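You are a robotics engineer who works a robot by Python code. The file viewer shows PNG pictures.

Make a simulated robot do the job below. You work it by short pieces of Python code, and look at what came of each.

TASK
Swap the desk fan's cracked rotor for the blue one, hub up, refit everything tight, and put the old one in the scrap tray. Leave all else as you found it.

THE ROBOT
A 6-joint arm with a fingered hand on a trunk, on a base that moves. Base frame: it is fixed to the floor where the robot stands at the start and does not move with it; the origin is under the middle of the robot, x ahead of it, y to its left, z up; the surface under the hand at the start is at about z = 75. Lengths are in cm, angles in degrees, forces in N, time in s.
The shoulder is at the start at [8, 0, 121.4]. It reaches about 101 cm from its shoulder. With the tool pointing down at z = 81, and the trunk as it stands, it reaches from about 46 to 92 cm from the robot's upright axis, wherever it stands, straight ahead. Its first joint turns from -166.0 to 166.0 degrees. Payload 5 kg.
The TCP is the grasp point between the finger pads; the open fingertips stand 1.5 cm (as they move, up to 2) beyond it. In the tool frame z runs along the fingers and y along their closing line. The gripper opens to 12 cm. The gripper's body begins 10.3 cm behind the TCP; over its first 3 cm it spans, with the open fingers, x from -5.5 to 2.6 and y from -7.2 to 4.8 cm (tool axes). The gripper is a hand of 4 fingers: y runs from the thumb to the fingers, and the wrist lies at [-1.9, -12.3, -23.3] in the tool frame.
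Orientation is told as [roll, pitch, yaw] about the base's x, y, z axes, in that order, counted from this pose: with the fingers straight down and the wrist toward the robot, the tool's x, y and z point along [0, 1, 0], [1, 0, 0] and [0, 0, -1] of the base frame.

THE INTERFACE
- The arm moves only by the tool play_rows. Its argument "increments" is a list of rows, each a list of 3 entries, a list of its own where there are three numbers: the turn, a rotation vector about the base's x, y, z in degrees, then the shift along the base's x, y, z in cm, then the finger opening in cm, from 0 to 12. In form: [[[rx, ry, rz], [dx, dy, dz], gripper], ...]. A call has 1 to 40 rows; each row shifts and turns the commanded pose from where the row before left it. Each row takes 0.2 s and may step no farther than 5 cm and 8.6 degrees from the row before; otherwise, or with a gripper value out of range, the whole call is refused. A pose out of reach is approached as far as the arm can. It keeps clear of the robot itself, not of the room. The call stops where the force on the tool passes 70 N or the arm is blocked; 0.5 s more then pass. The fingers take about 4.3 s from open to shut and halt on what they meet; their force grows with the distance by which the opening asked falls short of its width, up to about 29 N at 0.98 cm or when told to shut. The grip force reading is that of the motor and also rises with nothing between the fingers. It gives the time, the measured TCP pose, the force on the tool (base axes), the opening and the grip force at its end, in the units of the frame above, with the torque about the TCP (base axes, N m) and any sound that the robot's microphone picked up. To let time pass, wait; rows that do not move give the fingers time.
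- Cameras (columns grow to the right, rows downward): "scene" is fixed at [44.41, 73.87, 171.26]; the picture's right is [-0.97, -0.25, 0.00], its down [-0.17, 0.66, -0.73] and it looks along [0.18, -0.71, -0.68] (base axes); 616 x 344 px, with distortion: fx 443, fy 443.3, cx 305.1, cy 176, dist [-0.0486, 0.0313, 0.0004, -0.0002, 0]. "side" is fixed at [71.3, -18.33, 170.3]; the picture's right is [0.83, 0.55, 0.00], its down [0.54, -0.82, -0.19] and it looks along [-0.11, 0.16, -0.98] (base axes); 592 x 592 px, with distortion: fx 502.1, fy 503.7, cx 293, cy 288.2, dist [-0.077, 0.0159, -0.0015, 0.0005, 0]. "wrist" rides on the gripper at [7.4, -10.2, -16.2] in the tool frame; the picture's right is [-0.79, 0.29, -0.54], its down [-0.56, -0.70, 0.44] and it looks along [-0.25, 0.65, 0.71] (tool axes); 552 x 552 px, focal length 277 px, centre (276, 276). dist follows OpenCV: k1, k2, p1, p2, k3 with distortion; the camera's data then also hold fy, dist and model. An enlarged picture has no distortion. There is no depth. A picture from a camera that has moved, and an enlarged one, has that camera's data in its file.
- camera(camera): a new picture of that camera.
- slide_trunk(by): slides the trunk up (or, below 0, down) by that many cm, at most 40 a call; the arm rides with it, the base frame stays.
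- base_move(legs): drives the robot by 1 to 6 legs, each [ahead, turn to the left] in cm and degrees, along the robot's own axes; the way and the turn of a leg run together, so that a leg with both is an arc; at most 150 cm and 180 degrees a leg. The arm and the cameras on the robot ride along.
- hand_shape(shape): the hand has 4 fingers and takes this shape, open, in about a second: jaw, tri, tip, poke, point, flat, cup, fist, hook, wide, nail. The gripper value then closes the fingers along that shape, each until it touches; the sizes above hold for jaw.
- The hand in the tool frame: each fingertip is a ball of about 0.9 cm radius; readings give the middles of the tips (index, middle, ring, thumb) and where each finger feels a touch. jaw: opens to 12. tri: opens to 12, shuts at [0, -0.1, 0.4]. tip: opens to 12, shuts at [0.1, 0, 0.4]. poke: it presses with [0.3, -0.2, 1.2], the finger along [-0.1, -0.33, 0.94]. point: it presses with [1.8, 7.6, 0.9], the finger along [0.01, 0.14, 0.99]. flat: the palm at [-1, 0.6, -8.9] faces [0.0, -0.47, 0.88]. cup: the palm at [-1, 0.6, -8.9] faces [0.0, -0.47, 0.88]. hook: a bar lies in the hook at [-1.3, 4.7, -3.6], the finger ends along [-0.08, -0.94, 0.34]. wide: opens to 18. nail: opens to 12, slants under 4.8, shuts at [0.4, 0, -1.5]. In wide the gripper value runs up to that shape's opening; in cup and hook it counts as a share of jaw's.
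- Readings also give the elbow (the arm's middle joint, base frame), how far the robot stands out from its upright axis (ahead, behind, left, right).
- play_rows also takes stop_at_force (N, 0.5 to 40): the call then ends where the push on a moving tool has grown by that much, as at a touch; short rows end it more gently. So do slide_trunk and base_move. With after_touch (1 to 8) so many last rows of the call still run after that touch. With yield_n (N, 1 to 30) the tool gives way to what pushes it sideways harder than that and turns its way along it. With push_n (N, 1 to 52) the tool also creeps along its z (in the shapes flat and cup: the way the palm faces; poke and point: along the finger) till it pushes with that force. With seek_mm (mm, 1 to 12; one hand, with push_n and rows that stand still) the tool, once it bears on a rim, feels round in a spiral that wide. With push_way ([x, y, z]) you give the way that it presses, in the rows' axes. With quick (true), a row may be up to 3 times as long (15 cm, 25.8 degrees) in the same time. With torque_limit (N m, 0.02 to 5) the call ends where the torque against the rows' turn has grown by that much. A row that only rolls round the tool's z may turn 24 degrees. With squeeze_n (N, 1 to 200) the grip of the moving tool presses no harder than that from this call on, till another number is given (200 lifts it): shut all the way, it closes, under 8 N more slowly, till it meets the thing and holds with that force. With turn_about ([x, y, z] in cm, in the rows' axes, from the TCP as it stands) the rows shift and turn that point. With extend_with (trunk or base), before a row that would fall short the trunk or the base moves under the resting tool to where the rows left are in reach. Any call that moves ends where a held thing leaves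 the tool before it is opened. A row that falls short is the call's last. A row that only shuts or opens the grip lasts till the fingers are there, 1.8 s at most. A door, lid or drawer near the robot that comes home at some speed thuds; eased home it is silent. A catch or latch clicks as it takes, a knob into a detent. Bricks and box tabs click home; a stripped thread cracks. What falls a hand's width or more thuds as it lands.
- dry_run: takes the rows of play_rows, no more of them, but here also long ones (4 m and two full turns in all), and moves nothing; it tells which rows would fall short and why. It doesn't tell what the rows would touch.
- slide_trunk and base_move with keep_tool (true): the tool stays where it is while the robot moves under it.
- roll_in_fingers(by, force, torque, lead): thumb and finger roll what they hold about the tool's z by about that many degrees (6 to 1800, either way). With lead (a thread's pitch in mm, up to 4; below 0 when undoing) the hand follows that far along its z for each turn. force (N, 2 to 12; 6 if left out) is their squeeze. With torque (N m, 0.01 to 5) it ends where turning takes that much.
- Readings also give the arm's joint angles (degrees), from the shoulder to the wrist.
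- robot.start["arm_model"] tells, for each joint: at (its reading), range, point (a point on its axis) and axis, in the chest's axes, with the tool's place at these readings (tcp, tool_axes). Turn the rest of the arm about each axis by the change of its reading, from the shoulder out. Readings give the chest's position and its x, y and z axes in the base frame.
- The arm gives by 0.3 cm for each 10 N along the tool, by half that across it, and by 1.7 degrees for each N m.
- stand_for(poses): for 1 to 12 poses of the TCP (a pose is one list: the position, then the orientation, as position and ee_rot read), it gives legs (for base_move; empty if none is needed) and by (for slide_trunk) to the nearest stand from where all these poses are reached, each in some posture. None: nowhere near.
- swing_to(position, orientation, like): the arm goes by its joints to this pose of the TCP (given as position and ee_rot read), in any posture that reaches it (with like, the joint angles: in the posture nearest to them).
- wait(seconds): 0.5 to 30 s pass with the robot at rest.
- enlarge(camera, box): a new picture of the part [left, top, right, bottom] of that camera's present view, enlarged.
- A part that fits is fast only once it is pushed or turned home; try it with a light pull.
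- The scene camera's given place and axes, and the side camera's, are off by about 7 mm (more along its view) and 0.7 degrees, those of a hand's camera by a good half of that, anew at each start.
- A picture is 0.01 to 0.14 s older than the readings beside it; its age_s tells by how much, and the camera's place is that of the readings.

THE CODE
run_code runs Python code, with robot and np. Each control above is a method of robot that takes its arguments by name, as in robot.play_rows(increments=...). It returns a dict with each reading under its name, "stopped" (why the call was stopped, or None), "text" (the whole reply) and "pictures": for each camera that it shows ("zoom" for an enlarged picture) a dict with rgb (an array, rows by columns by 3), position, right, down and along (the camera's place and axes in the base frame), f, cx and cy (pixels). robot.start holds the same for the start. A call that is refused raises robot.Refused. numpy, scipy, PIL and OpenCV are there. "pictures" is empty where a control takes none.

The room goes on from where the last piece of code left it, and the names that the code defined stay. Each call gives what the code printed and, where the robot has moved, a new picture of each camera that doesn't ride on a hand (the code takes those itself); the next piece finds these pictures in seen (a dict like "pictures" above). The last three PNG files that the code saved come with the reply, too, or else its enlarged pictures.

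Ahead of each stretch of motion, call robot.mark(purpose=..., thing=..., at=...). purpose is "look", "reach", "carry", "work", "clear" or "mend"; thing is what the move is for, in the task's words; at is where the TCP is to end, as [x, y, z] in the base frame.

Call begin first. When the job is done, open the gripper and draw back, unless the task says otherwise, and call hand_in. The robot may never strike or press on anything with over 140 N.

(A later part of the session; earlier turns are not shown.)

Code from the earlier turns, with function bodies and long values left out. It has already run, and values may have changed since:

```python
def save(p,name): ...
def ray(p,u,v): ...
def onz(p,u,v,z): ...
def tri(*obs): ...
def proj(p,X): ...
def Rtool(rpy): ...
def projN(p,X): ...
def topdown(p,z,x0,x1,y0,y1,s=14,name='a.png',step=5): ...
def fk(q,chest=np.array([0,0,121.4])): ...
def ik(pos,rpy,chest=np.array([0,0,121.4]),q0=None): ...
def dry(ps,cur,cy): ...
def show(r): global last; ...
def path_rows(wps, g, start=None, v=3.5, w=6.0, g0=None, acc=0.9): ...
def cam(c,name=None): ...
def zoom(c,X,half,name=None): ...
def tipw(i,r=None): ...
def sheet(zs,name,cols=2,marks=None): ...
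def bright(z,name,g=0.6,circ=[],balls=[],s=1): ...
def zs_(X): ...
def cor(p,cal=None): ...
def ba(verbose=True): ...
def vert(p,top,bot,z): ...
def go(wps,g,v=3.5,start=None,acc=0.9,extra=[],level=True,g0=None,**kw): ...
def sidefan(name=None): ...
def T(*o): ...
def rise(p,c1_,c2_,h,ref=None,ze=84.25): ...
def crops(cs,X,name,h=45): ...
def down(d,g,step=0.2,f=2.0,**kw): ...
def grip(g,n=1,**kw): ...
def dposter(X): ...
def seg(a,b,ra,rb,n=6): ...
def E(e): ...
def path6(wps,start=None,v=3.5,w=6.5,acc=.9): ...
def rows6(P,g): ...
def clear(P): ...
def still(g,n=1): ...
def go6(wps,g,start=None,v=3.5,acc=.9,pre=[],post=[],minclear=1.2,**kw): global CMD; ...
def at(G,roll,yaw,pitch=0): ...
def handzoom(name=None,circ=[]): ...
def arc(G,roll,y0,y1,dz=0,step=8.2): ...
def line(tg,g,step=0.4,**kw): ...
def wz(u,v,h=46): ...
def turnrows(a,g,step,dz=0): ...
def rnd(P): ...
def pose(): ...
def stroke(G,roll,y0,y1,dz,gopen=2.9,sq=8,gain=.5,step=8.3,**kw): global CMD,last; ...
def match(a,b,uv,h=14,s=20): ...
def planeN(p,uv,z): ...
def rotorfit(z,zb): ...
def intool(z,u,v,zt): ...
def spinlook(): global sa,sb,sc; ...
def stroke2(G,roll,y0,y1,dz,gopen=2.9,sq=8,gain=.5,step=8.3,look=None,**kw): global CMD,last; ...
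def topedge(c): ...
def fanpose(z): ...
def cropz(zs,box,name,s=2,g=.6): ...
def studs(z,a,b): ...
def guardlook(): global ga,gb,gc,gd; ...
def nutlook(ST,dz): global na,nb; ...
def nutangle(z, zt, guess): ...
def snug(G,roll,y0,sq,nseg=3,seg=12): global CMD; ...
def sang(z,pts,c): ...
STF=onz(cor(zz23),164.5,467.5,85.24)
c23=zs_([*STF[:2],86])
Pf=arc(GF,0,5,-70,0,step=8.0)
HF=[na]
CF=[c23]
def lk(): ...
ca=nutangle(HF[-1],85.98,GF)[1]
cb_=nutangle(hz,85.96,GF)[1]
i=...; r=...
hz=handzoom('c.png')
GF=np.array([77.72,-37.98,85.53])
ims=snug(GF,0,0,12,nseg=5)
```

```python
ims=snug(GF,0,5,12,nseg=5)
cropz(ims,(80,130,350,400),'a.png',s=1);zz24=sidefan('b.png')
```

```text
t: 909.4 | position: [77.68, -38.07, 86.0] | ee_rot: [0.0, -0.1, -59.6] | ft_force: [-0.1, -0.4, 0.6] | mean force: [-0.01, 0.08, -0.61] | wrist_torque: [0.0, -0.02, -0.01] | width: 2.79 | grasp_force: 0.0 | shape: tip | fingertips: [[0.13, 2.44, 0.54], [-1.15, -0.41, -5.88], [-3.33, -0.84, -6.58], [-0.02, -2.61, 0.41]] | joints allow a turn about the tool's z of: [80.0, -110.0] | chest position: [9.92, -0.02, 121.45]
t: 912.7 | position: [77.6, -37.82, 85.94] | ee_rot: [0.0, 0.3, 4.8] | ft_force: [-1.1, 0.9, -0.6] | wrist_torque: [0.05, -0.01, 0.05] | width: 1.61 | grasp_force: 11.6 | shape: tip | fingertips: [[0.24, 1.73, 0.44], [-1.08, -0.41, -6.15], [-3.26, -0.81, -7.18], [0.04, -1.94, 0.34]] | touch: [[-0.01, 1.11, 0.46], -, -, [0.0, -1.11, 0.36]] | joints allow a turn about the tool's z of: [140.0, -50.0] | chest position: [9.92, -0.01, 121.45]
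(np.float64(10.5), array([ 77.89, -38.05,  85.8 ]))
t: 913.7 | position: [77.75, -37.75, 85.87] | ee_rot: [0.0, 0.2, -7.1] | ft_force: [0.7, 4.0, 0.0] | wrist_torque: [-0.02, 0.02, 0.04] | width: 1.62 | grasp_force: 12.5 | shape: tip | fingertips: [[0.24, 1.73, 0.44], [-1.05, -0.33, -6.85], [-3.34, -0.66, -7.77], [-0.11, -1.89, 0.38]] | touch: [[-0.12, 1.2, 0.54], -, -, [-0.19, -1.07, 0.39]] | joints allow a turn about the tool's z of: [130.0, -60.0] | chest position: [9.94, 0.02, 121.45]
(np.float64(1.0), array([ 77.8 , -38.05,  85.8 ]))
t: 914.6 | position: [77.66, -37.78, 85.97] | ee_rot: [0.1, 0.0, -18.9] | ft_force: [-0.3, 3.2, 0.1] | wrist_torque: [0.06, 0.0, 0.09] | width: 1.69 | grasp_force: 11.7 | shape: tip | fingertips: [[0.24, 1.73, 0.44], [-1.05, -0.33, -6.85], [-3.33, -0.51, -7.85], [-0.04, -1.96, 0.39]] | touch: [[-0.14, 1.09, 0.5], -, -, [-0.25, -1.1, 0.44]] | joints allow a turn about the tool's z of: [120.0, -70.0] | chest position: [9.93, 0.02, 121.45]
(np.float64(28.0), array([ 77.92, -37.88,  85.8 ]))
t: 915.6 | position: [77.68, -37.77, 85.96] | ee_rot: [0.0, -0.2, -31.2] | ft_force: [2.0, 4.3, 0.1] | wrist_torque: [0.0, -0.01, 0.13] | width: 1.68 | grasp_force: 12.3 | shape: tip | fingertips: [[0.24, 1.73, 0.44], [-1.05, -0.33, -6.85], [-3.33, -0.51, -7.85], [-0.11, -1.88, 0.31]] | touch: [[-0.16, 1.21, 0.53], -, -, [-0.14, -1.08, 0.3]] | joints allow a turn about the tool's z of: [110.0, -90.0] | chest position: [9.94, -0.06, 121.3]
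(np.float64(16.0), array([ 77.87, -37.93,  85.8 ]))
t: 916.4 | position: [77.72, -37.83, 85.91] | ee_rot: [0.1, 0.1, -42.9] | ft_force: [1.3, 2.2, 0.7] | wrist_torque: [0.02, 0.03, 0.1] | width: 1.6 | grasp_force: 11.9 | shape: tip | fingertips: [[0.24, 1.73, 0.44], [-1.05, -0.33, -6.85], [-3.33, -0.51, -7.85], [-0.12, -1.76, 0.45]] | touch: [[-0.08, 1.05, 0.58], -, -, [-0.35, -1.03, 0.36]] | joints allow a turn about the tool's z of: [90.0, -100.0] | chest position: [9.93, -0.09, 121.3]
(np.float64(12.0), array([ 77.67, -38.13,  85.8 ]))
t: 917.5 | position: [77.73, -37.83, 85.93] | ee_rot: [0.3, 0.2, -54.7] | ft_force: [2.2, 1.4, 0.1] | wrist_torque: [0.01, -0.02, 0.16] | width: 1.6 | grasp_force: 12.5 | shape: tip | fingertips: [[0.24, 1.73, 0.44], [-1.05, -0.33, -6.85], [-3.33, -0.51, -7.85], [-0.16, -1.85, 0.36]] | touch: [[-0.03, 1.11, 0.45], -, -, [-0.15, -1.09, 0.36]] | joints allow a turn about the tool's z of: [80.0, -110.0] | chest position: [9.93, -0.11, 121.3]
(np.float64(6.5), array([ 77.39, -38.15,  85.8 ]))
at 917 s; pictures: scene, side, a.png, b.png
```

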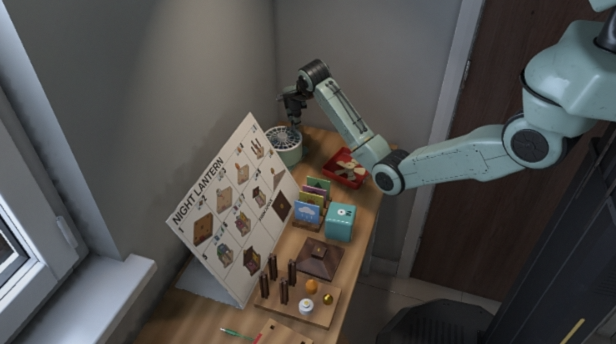

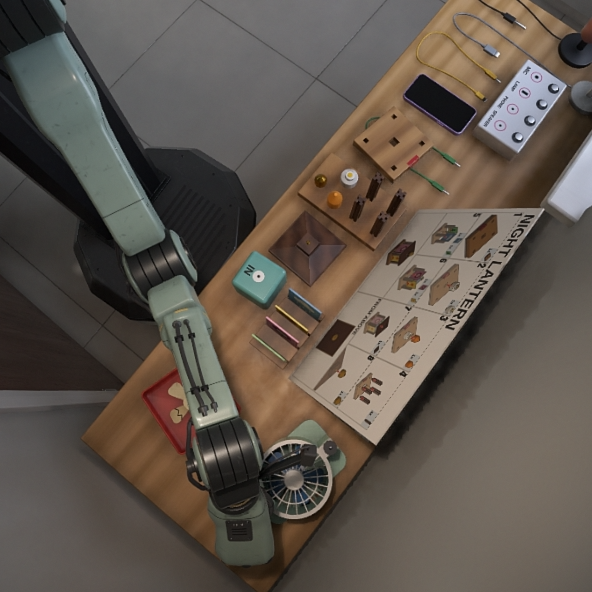

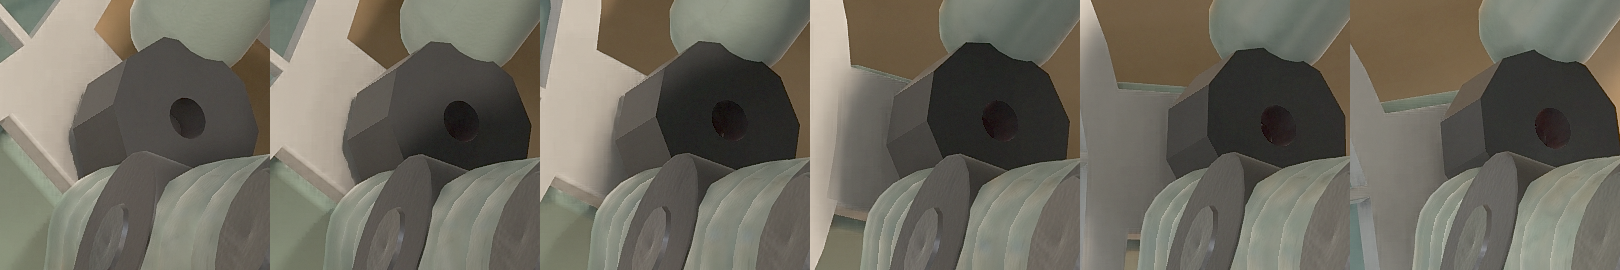

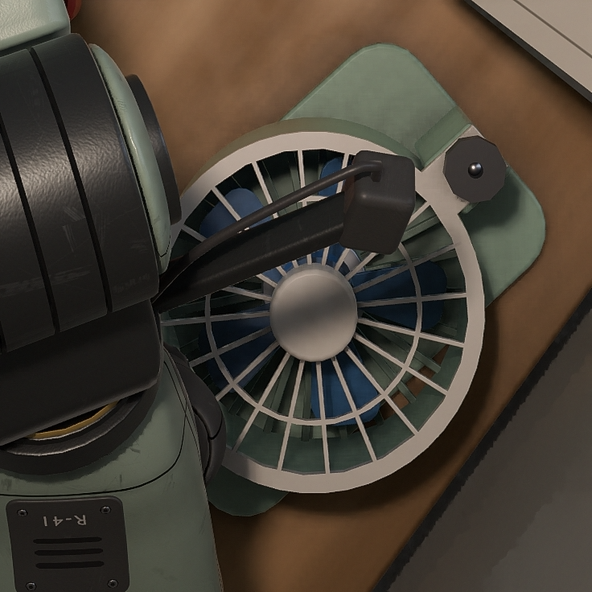

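```python
def snug2(G,roll,y0,sq,nseg=3,seg=12,lim=.185):
    show(robot.play_rows(increments=still(3.2)))
    c=nutangle(handzoom(),85.8,G)[1];print('nut',c)
    if np.linalg.norm(c[:2]-G[:2])<.4: G=np.r_[(c[:2]+G[:2])/2,G[2]]
    s=pose();Pb=arc(G,roll,s[5],y0,step=8.2);d=s-Pb[0];Pb=Pb+np.maximum(0,1-np.arange(len(Pb))/2)[:,None]*d
    show(robot.play_rows(increments=rows6(rnd(Pb),3.2)+still(0),squeeze_n=sq))
    ims=[handzoom()];print(nutangle(ims[-1],85.8,G))
    for k in range(nseg):
        Pf=arc(G,roll,y0-k*seg,y0-(k+1)*seg,step=4)
        r=show(robot.play_rows(increments=rows6(rnd(Pf),0)));ims.append(handzoom());print(nutangle(ims[-1],85.8,G))
        if r['stopped'] or r['wrist_torque'][2]>lim: break
    return ims
ims=snug2(np.array([77.45,-38.1,85.5]),0,-10,13,nseg=4,seg=10)
cropz(ims,(80,130,350,400),'a.png',s=1);zz24=sidefan('b.png')
```

```text
t: 919.0 | position: [77.73, -37.83, 85.92] | ee_rot: [0.2, 0.2, -55.1] | ft_force: [-0.1, 0.2, 0.3] | mean force: [0.75, 0.49, -0.64] | wrist_torque: [-0.02, 0.0, 0.0] | width: 3.09 | grasp_force: 0.1 | shape: tip | fingertips: [[0.1, 2.56, 0.53], [-1.12, -0.41, -5.85], [-3.27, -0.81, -6.64], [0.03, -2.64, 0.3]] | joints allow a turn about the tool's z of: [80.0, -110.0] | chest position: [9.89, -0.06, 121.53]
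nut [ 77.45 -38.33  85.8 ]
t: 922.1 | position: [77.56, -38.5, 86.04] | ee_rot: [-0.2, 0.1, -10.0] | ft_force: [2.5, -1.8, -0.5] | wrist_torque: [-0.01, -0.05, -0.02] | width: 1.42 | grasp_force: 13.1 | shape: tip | fingertips: [[0.29, 1.61, 0.55], [-1.14, -0.41, -6.25], [-3.35, -0.81, -7.3], [-0.01, -1.84, 0.29]] | touch: [[0.16, 1.03, 0.6], -, -, [-0.02, -1.18, 0.29]] | joints allow a turn about the tool's z of: [130.0, -60.0] | chest position: [9.93, -0.08, 121.53]
(np.float64(11.0), array([ 77.6 , -38.16,  85.8 ]))
t: 923.2 | position: [77.51, -38.36, 85.99] | ee_rot: [-0.2, -0.1, -20.3] | ft_force: [2.7, -1.5, 1.2] | wrist_torque: [0.01, -0.12, 0.01] | width: 1.38 | grasp_force: 13.4 | shape: tip | fingertips: [[0.28, 1.48, 0.6], [-1.1, -0.26, -7.01], [-3.32, -0.5, -7.79], [-0.21, -2.01, 0.39]] | touch: [[0.18, 0.89, 0.58], -, -, [-0.19, -1.17, 0.3]] | joints allow a turn about the tool's z of: [120.0, -70.0] | chest position: [9.93, -0.06, 121.54]
(np.float64(7.5), array([ 77.45, -38.16,  85.8 ]))
t: 924.2 | position: [77.43, -38.41, 85.87] | ee_rot: [-0.2, 0.0, -29.7] | ft_force: [-1.1, -0.7, 0.6] | wrist_torque: [0.01, -0.01, 0.12] | width: 1.41 | grasp_force: 13.1 | shape: tip | fingertips: [[0.28, 1.43, 0.44], [-1.1, -0.26, -7.01], [-3.32, -0.5, -7.79], [-0.31, -2.01, 0.33]] | touch: [[0.08, 0.81, 0.5], -, -, [-0.25, -1.31, 0.31]] | joints allow a turn about the tool's z of: [110.0, -80.0] | chest position: [9.89, -0.06, 121.54]
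(np.float64(6.0), array([ 77.2 , -38.04,  85.8 ]))
t: 925.1 | position: [77.21, -38.35, 85.9] | ee_rot: [-0.1, -0.2, -40.1] | ft_force: [-2.6, -0.5, -0.2] | wrist_torque: [0.01, -0.03, 0.17] | width: 1.4 | grasp_force: 12.9 | shape: tip | fingertips: [[0.28, 1.43, 0.44], [-1.1, -0.26, -7.01], [-3.32, -0.5, -7.79], [-0.31, -2.01, 0.33]] | touch: [[0.11, 0.8, 0.48], -, -, [-0.11, -1.36, 0.33]] | joints allow a turn about the tool's z of: [100.0, -90.0] | chest position: [9.87, -0.06, 121.54]
(np.float64(32.0), array([ 77.3 , -37.99,  85.8 ]))
t: 926.2 | position: [77.25, -38.35, 85.91] | ee_rot: [0.0, -0.1, -49.7] | ft_force: [-2.4, -0.1, -0.1] | wrist_torque: [-0.02, 0.02, 0.22] | width: 1.4 | grasp_force: 12.9 | shape: tip | fingertips: [[0.28, 1.43, 0.44], [-1.1, -0.26, -7.01], [-3.32, -0.5, -7.79], [-0.02, -2.09, 0.31]] | touch: [[0.12, 0.74, 0.54], -, -, [0.04, -1.34, 0.34]] | joints allow a turn about the tool's z of: [90.0, -100.0] | chest position: [9.87, -0.05, 121.53]
(np.float64(22.5), array([ 77.35, -38.01,  85.8 ]))
at 926 s; pictures: scene, side, a.png, b.png
```

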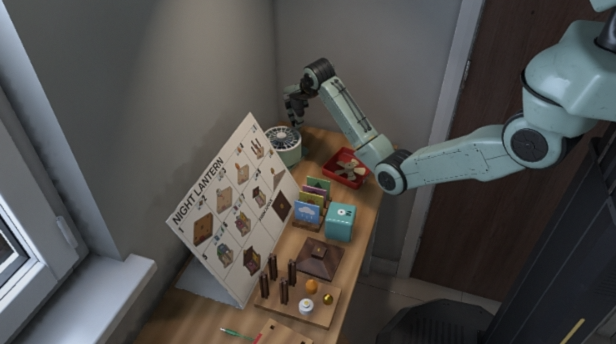

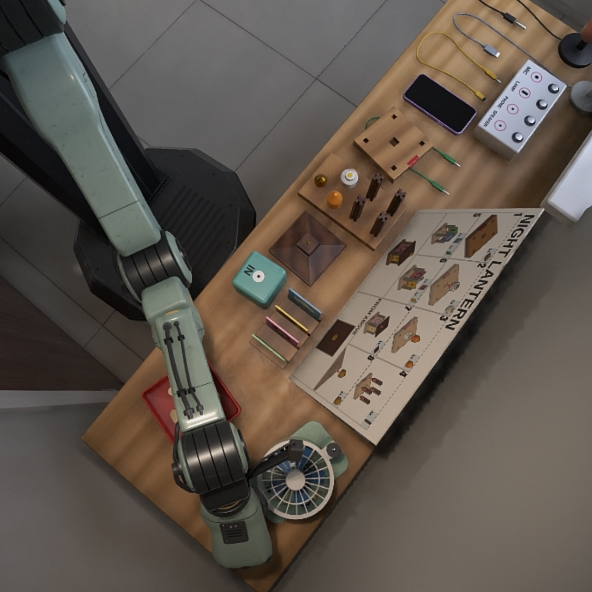

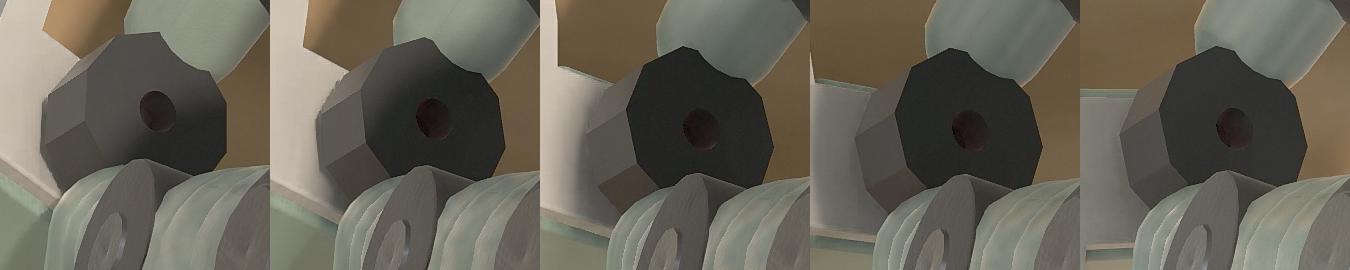

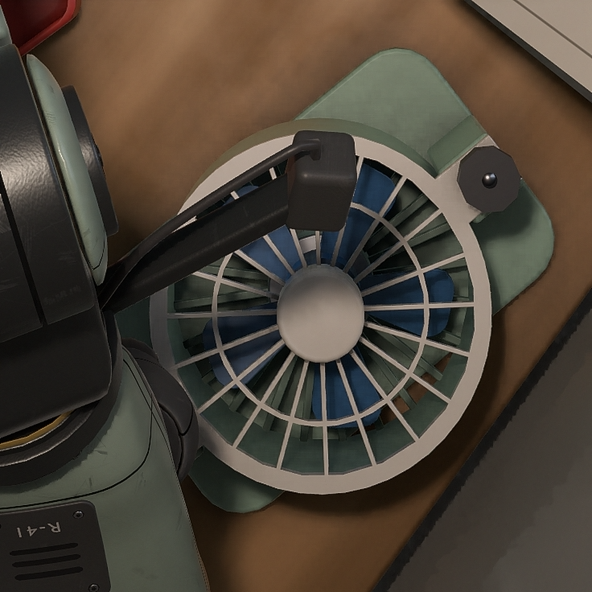

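```python
robot.mark(purpose='clear',thing="fan guard's far thumb nut",at=[68,-35,96])
show(robot.play_rows(increments=still(3.5)))
p=pose(); print(p)
go6([[p[0],p[1],89.5,0,0,-49],[73,-37,94,0,0,-35],[68,-35,96,0,-5,-25]],6)
sidefan('a.png'); bright(zs_([79,-33,84]),'b.png',s=2)
```

```text
t: 928.0 | position: [77.37, -38.31, 86.01] | ee_rot: [0.0, 0.0, -49.9] | ft_force: [0.0, 1.2, 0.1] | mean force: [-0.5, -0.06, -0.03] | wrist_torque: [0.0, 0.0, -0.03] | width: 3.49 | grasp_force: 0.0 | shape: tip | fingertips: [[0.11, 2.71, 0.55], [-1.16, -0.51, -5.58], [-3.33, -0.81, -6.59], [-0.03, -2.88, 0.28]] | joints allow a turn about the tool's z of: [90.0, -100.0] | chest position: [9.9, -0.06, 121.53]
[ 77.37 -38.31  86.01   0.     0.   -49.9 ]
t: 929.9 | position: [68.04, -34.83, 96.07] | ee_rot: [-0.4, -5.2, -24.9] | ft_force: [-0.1, -0.6, 0.0] | wrist_torque: [0.0, 0.0, -0.01] | width: 6.03 | grasp_force: 0.0 | shape: tip | fingertips: [[0.0, 3.96, 0.47], [-1.15, -0.49, -5.59], [-3.33, -0.81, -6.59], [0.0, -4.1, 0.3]] | joints allow a turn about the tool's z of: [50.0, -50.0] | chest position: [9.89, -0.06, 121.53]
at 930 s; pictures: scene, side, a.png, b.png
```

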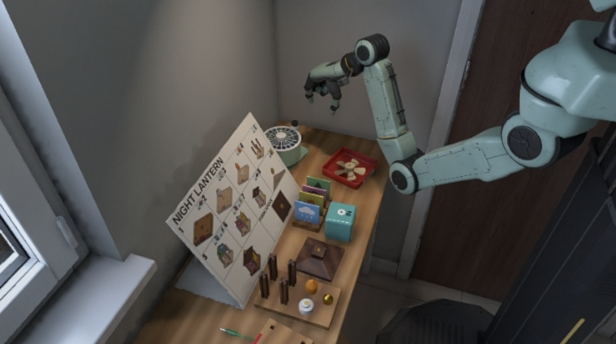

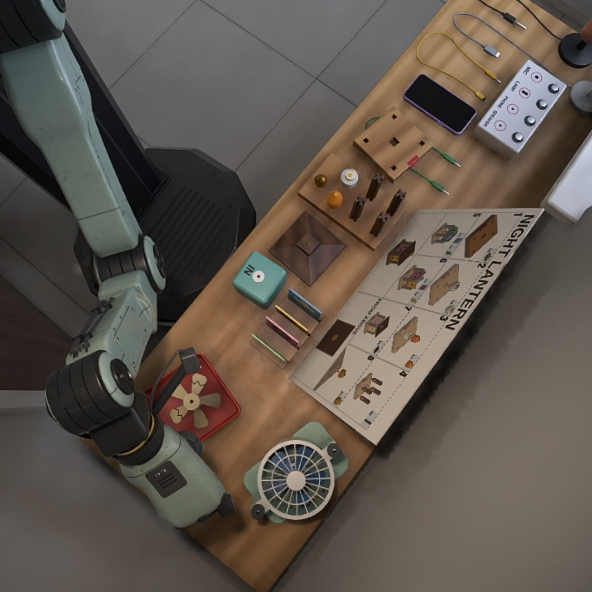

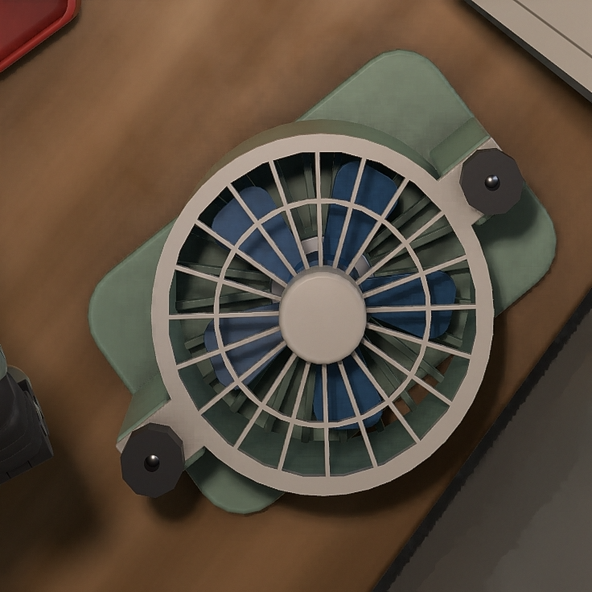

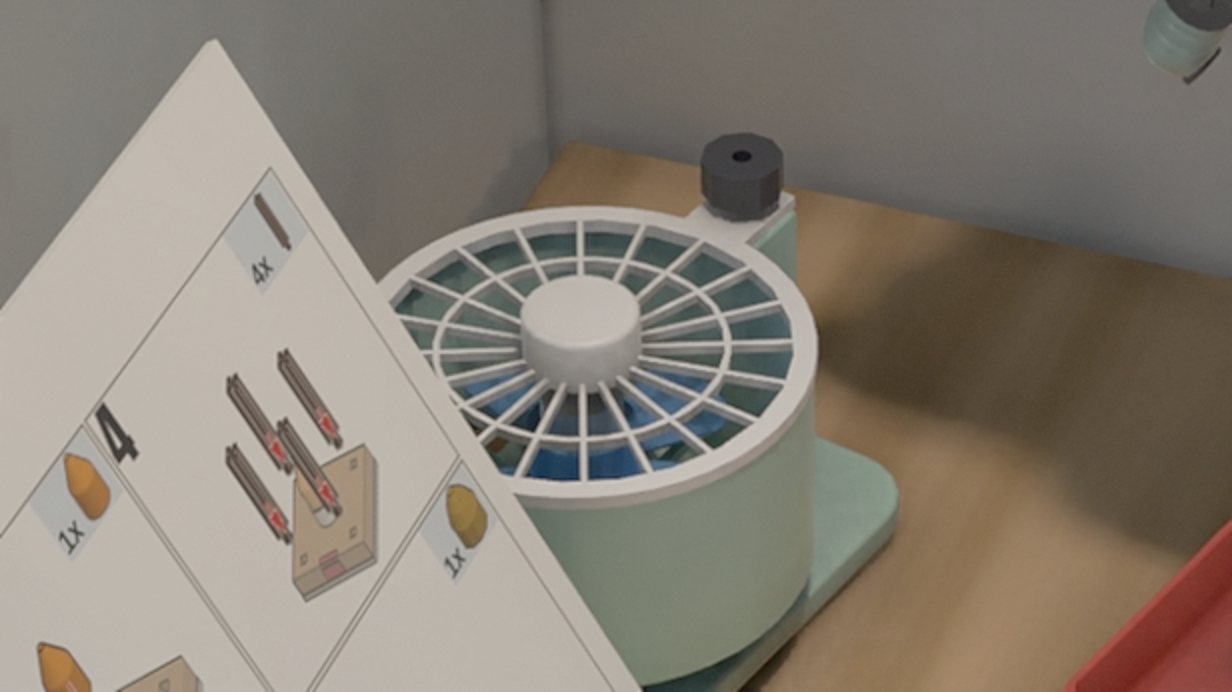

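```python
from PIL import Image
a=robot.start['pictures']['side']['rgb']; b=seen['side']['rgb']
Image.fromarray(np.hstack([a,b]).astype(np.uint8)).save('cmp1.png')
a=robot.start['pictures']['scene']['rgb']; b=seen['scene']['rgb']
Image.fromarray(np.hstack([a,b]).astype(np.uint8)).save('cmp2.png')
bright(zs_([57.2,-30.7,77]),'c.png',s=2)
```

```text
at 930 s; pictures: cmp1.png, cmp2.png, c.png
```

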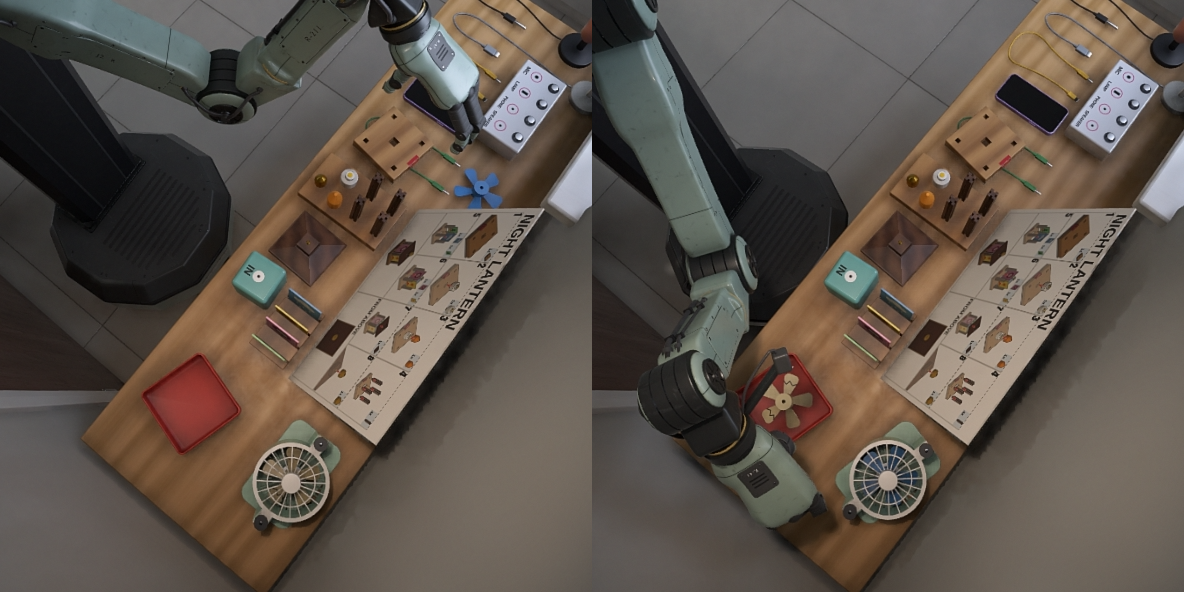

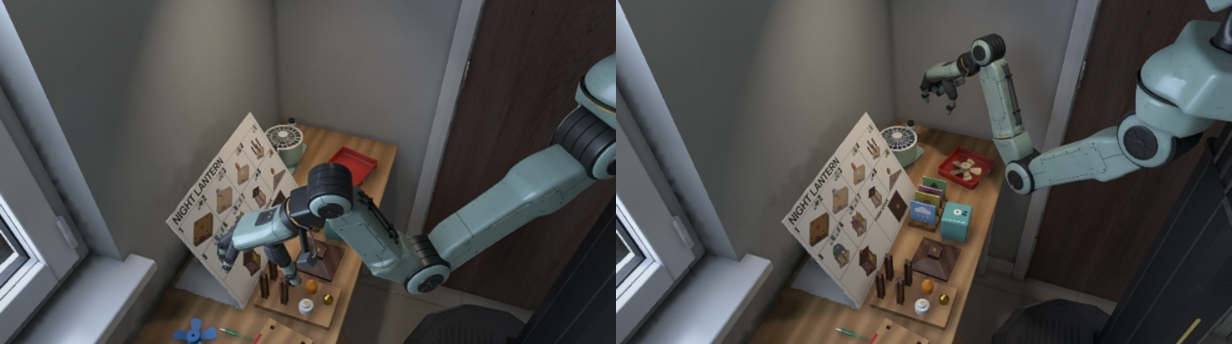

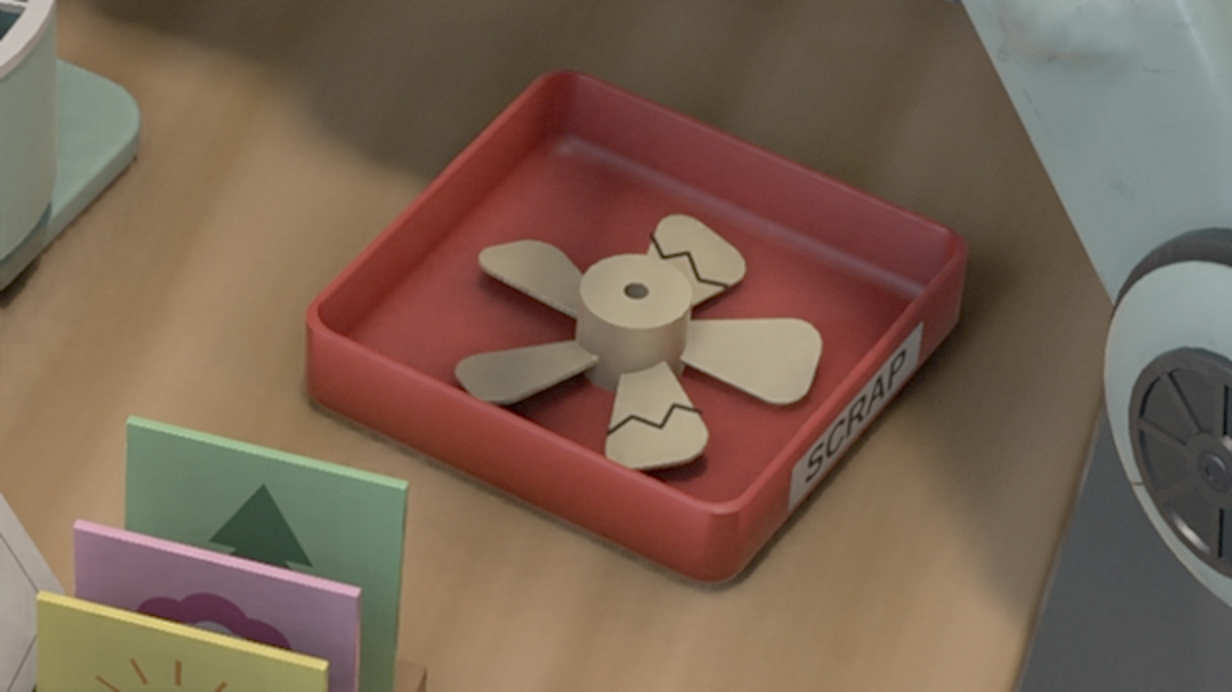

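Request:
hand_in()

```text
Handed in.
```

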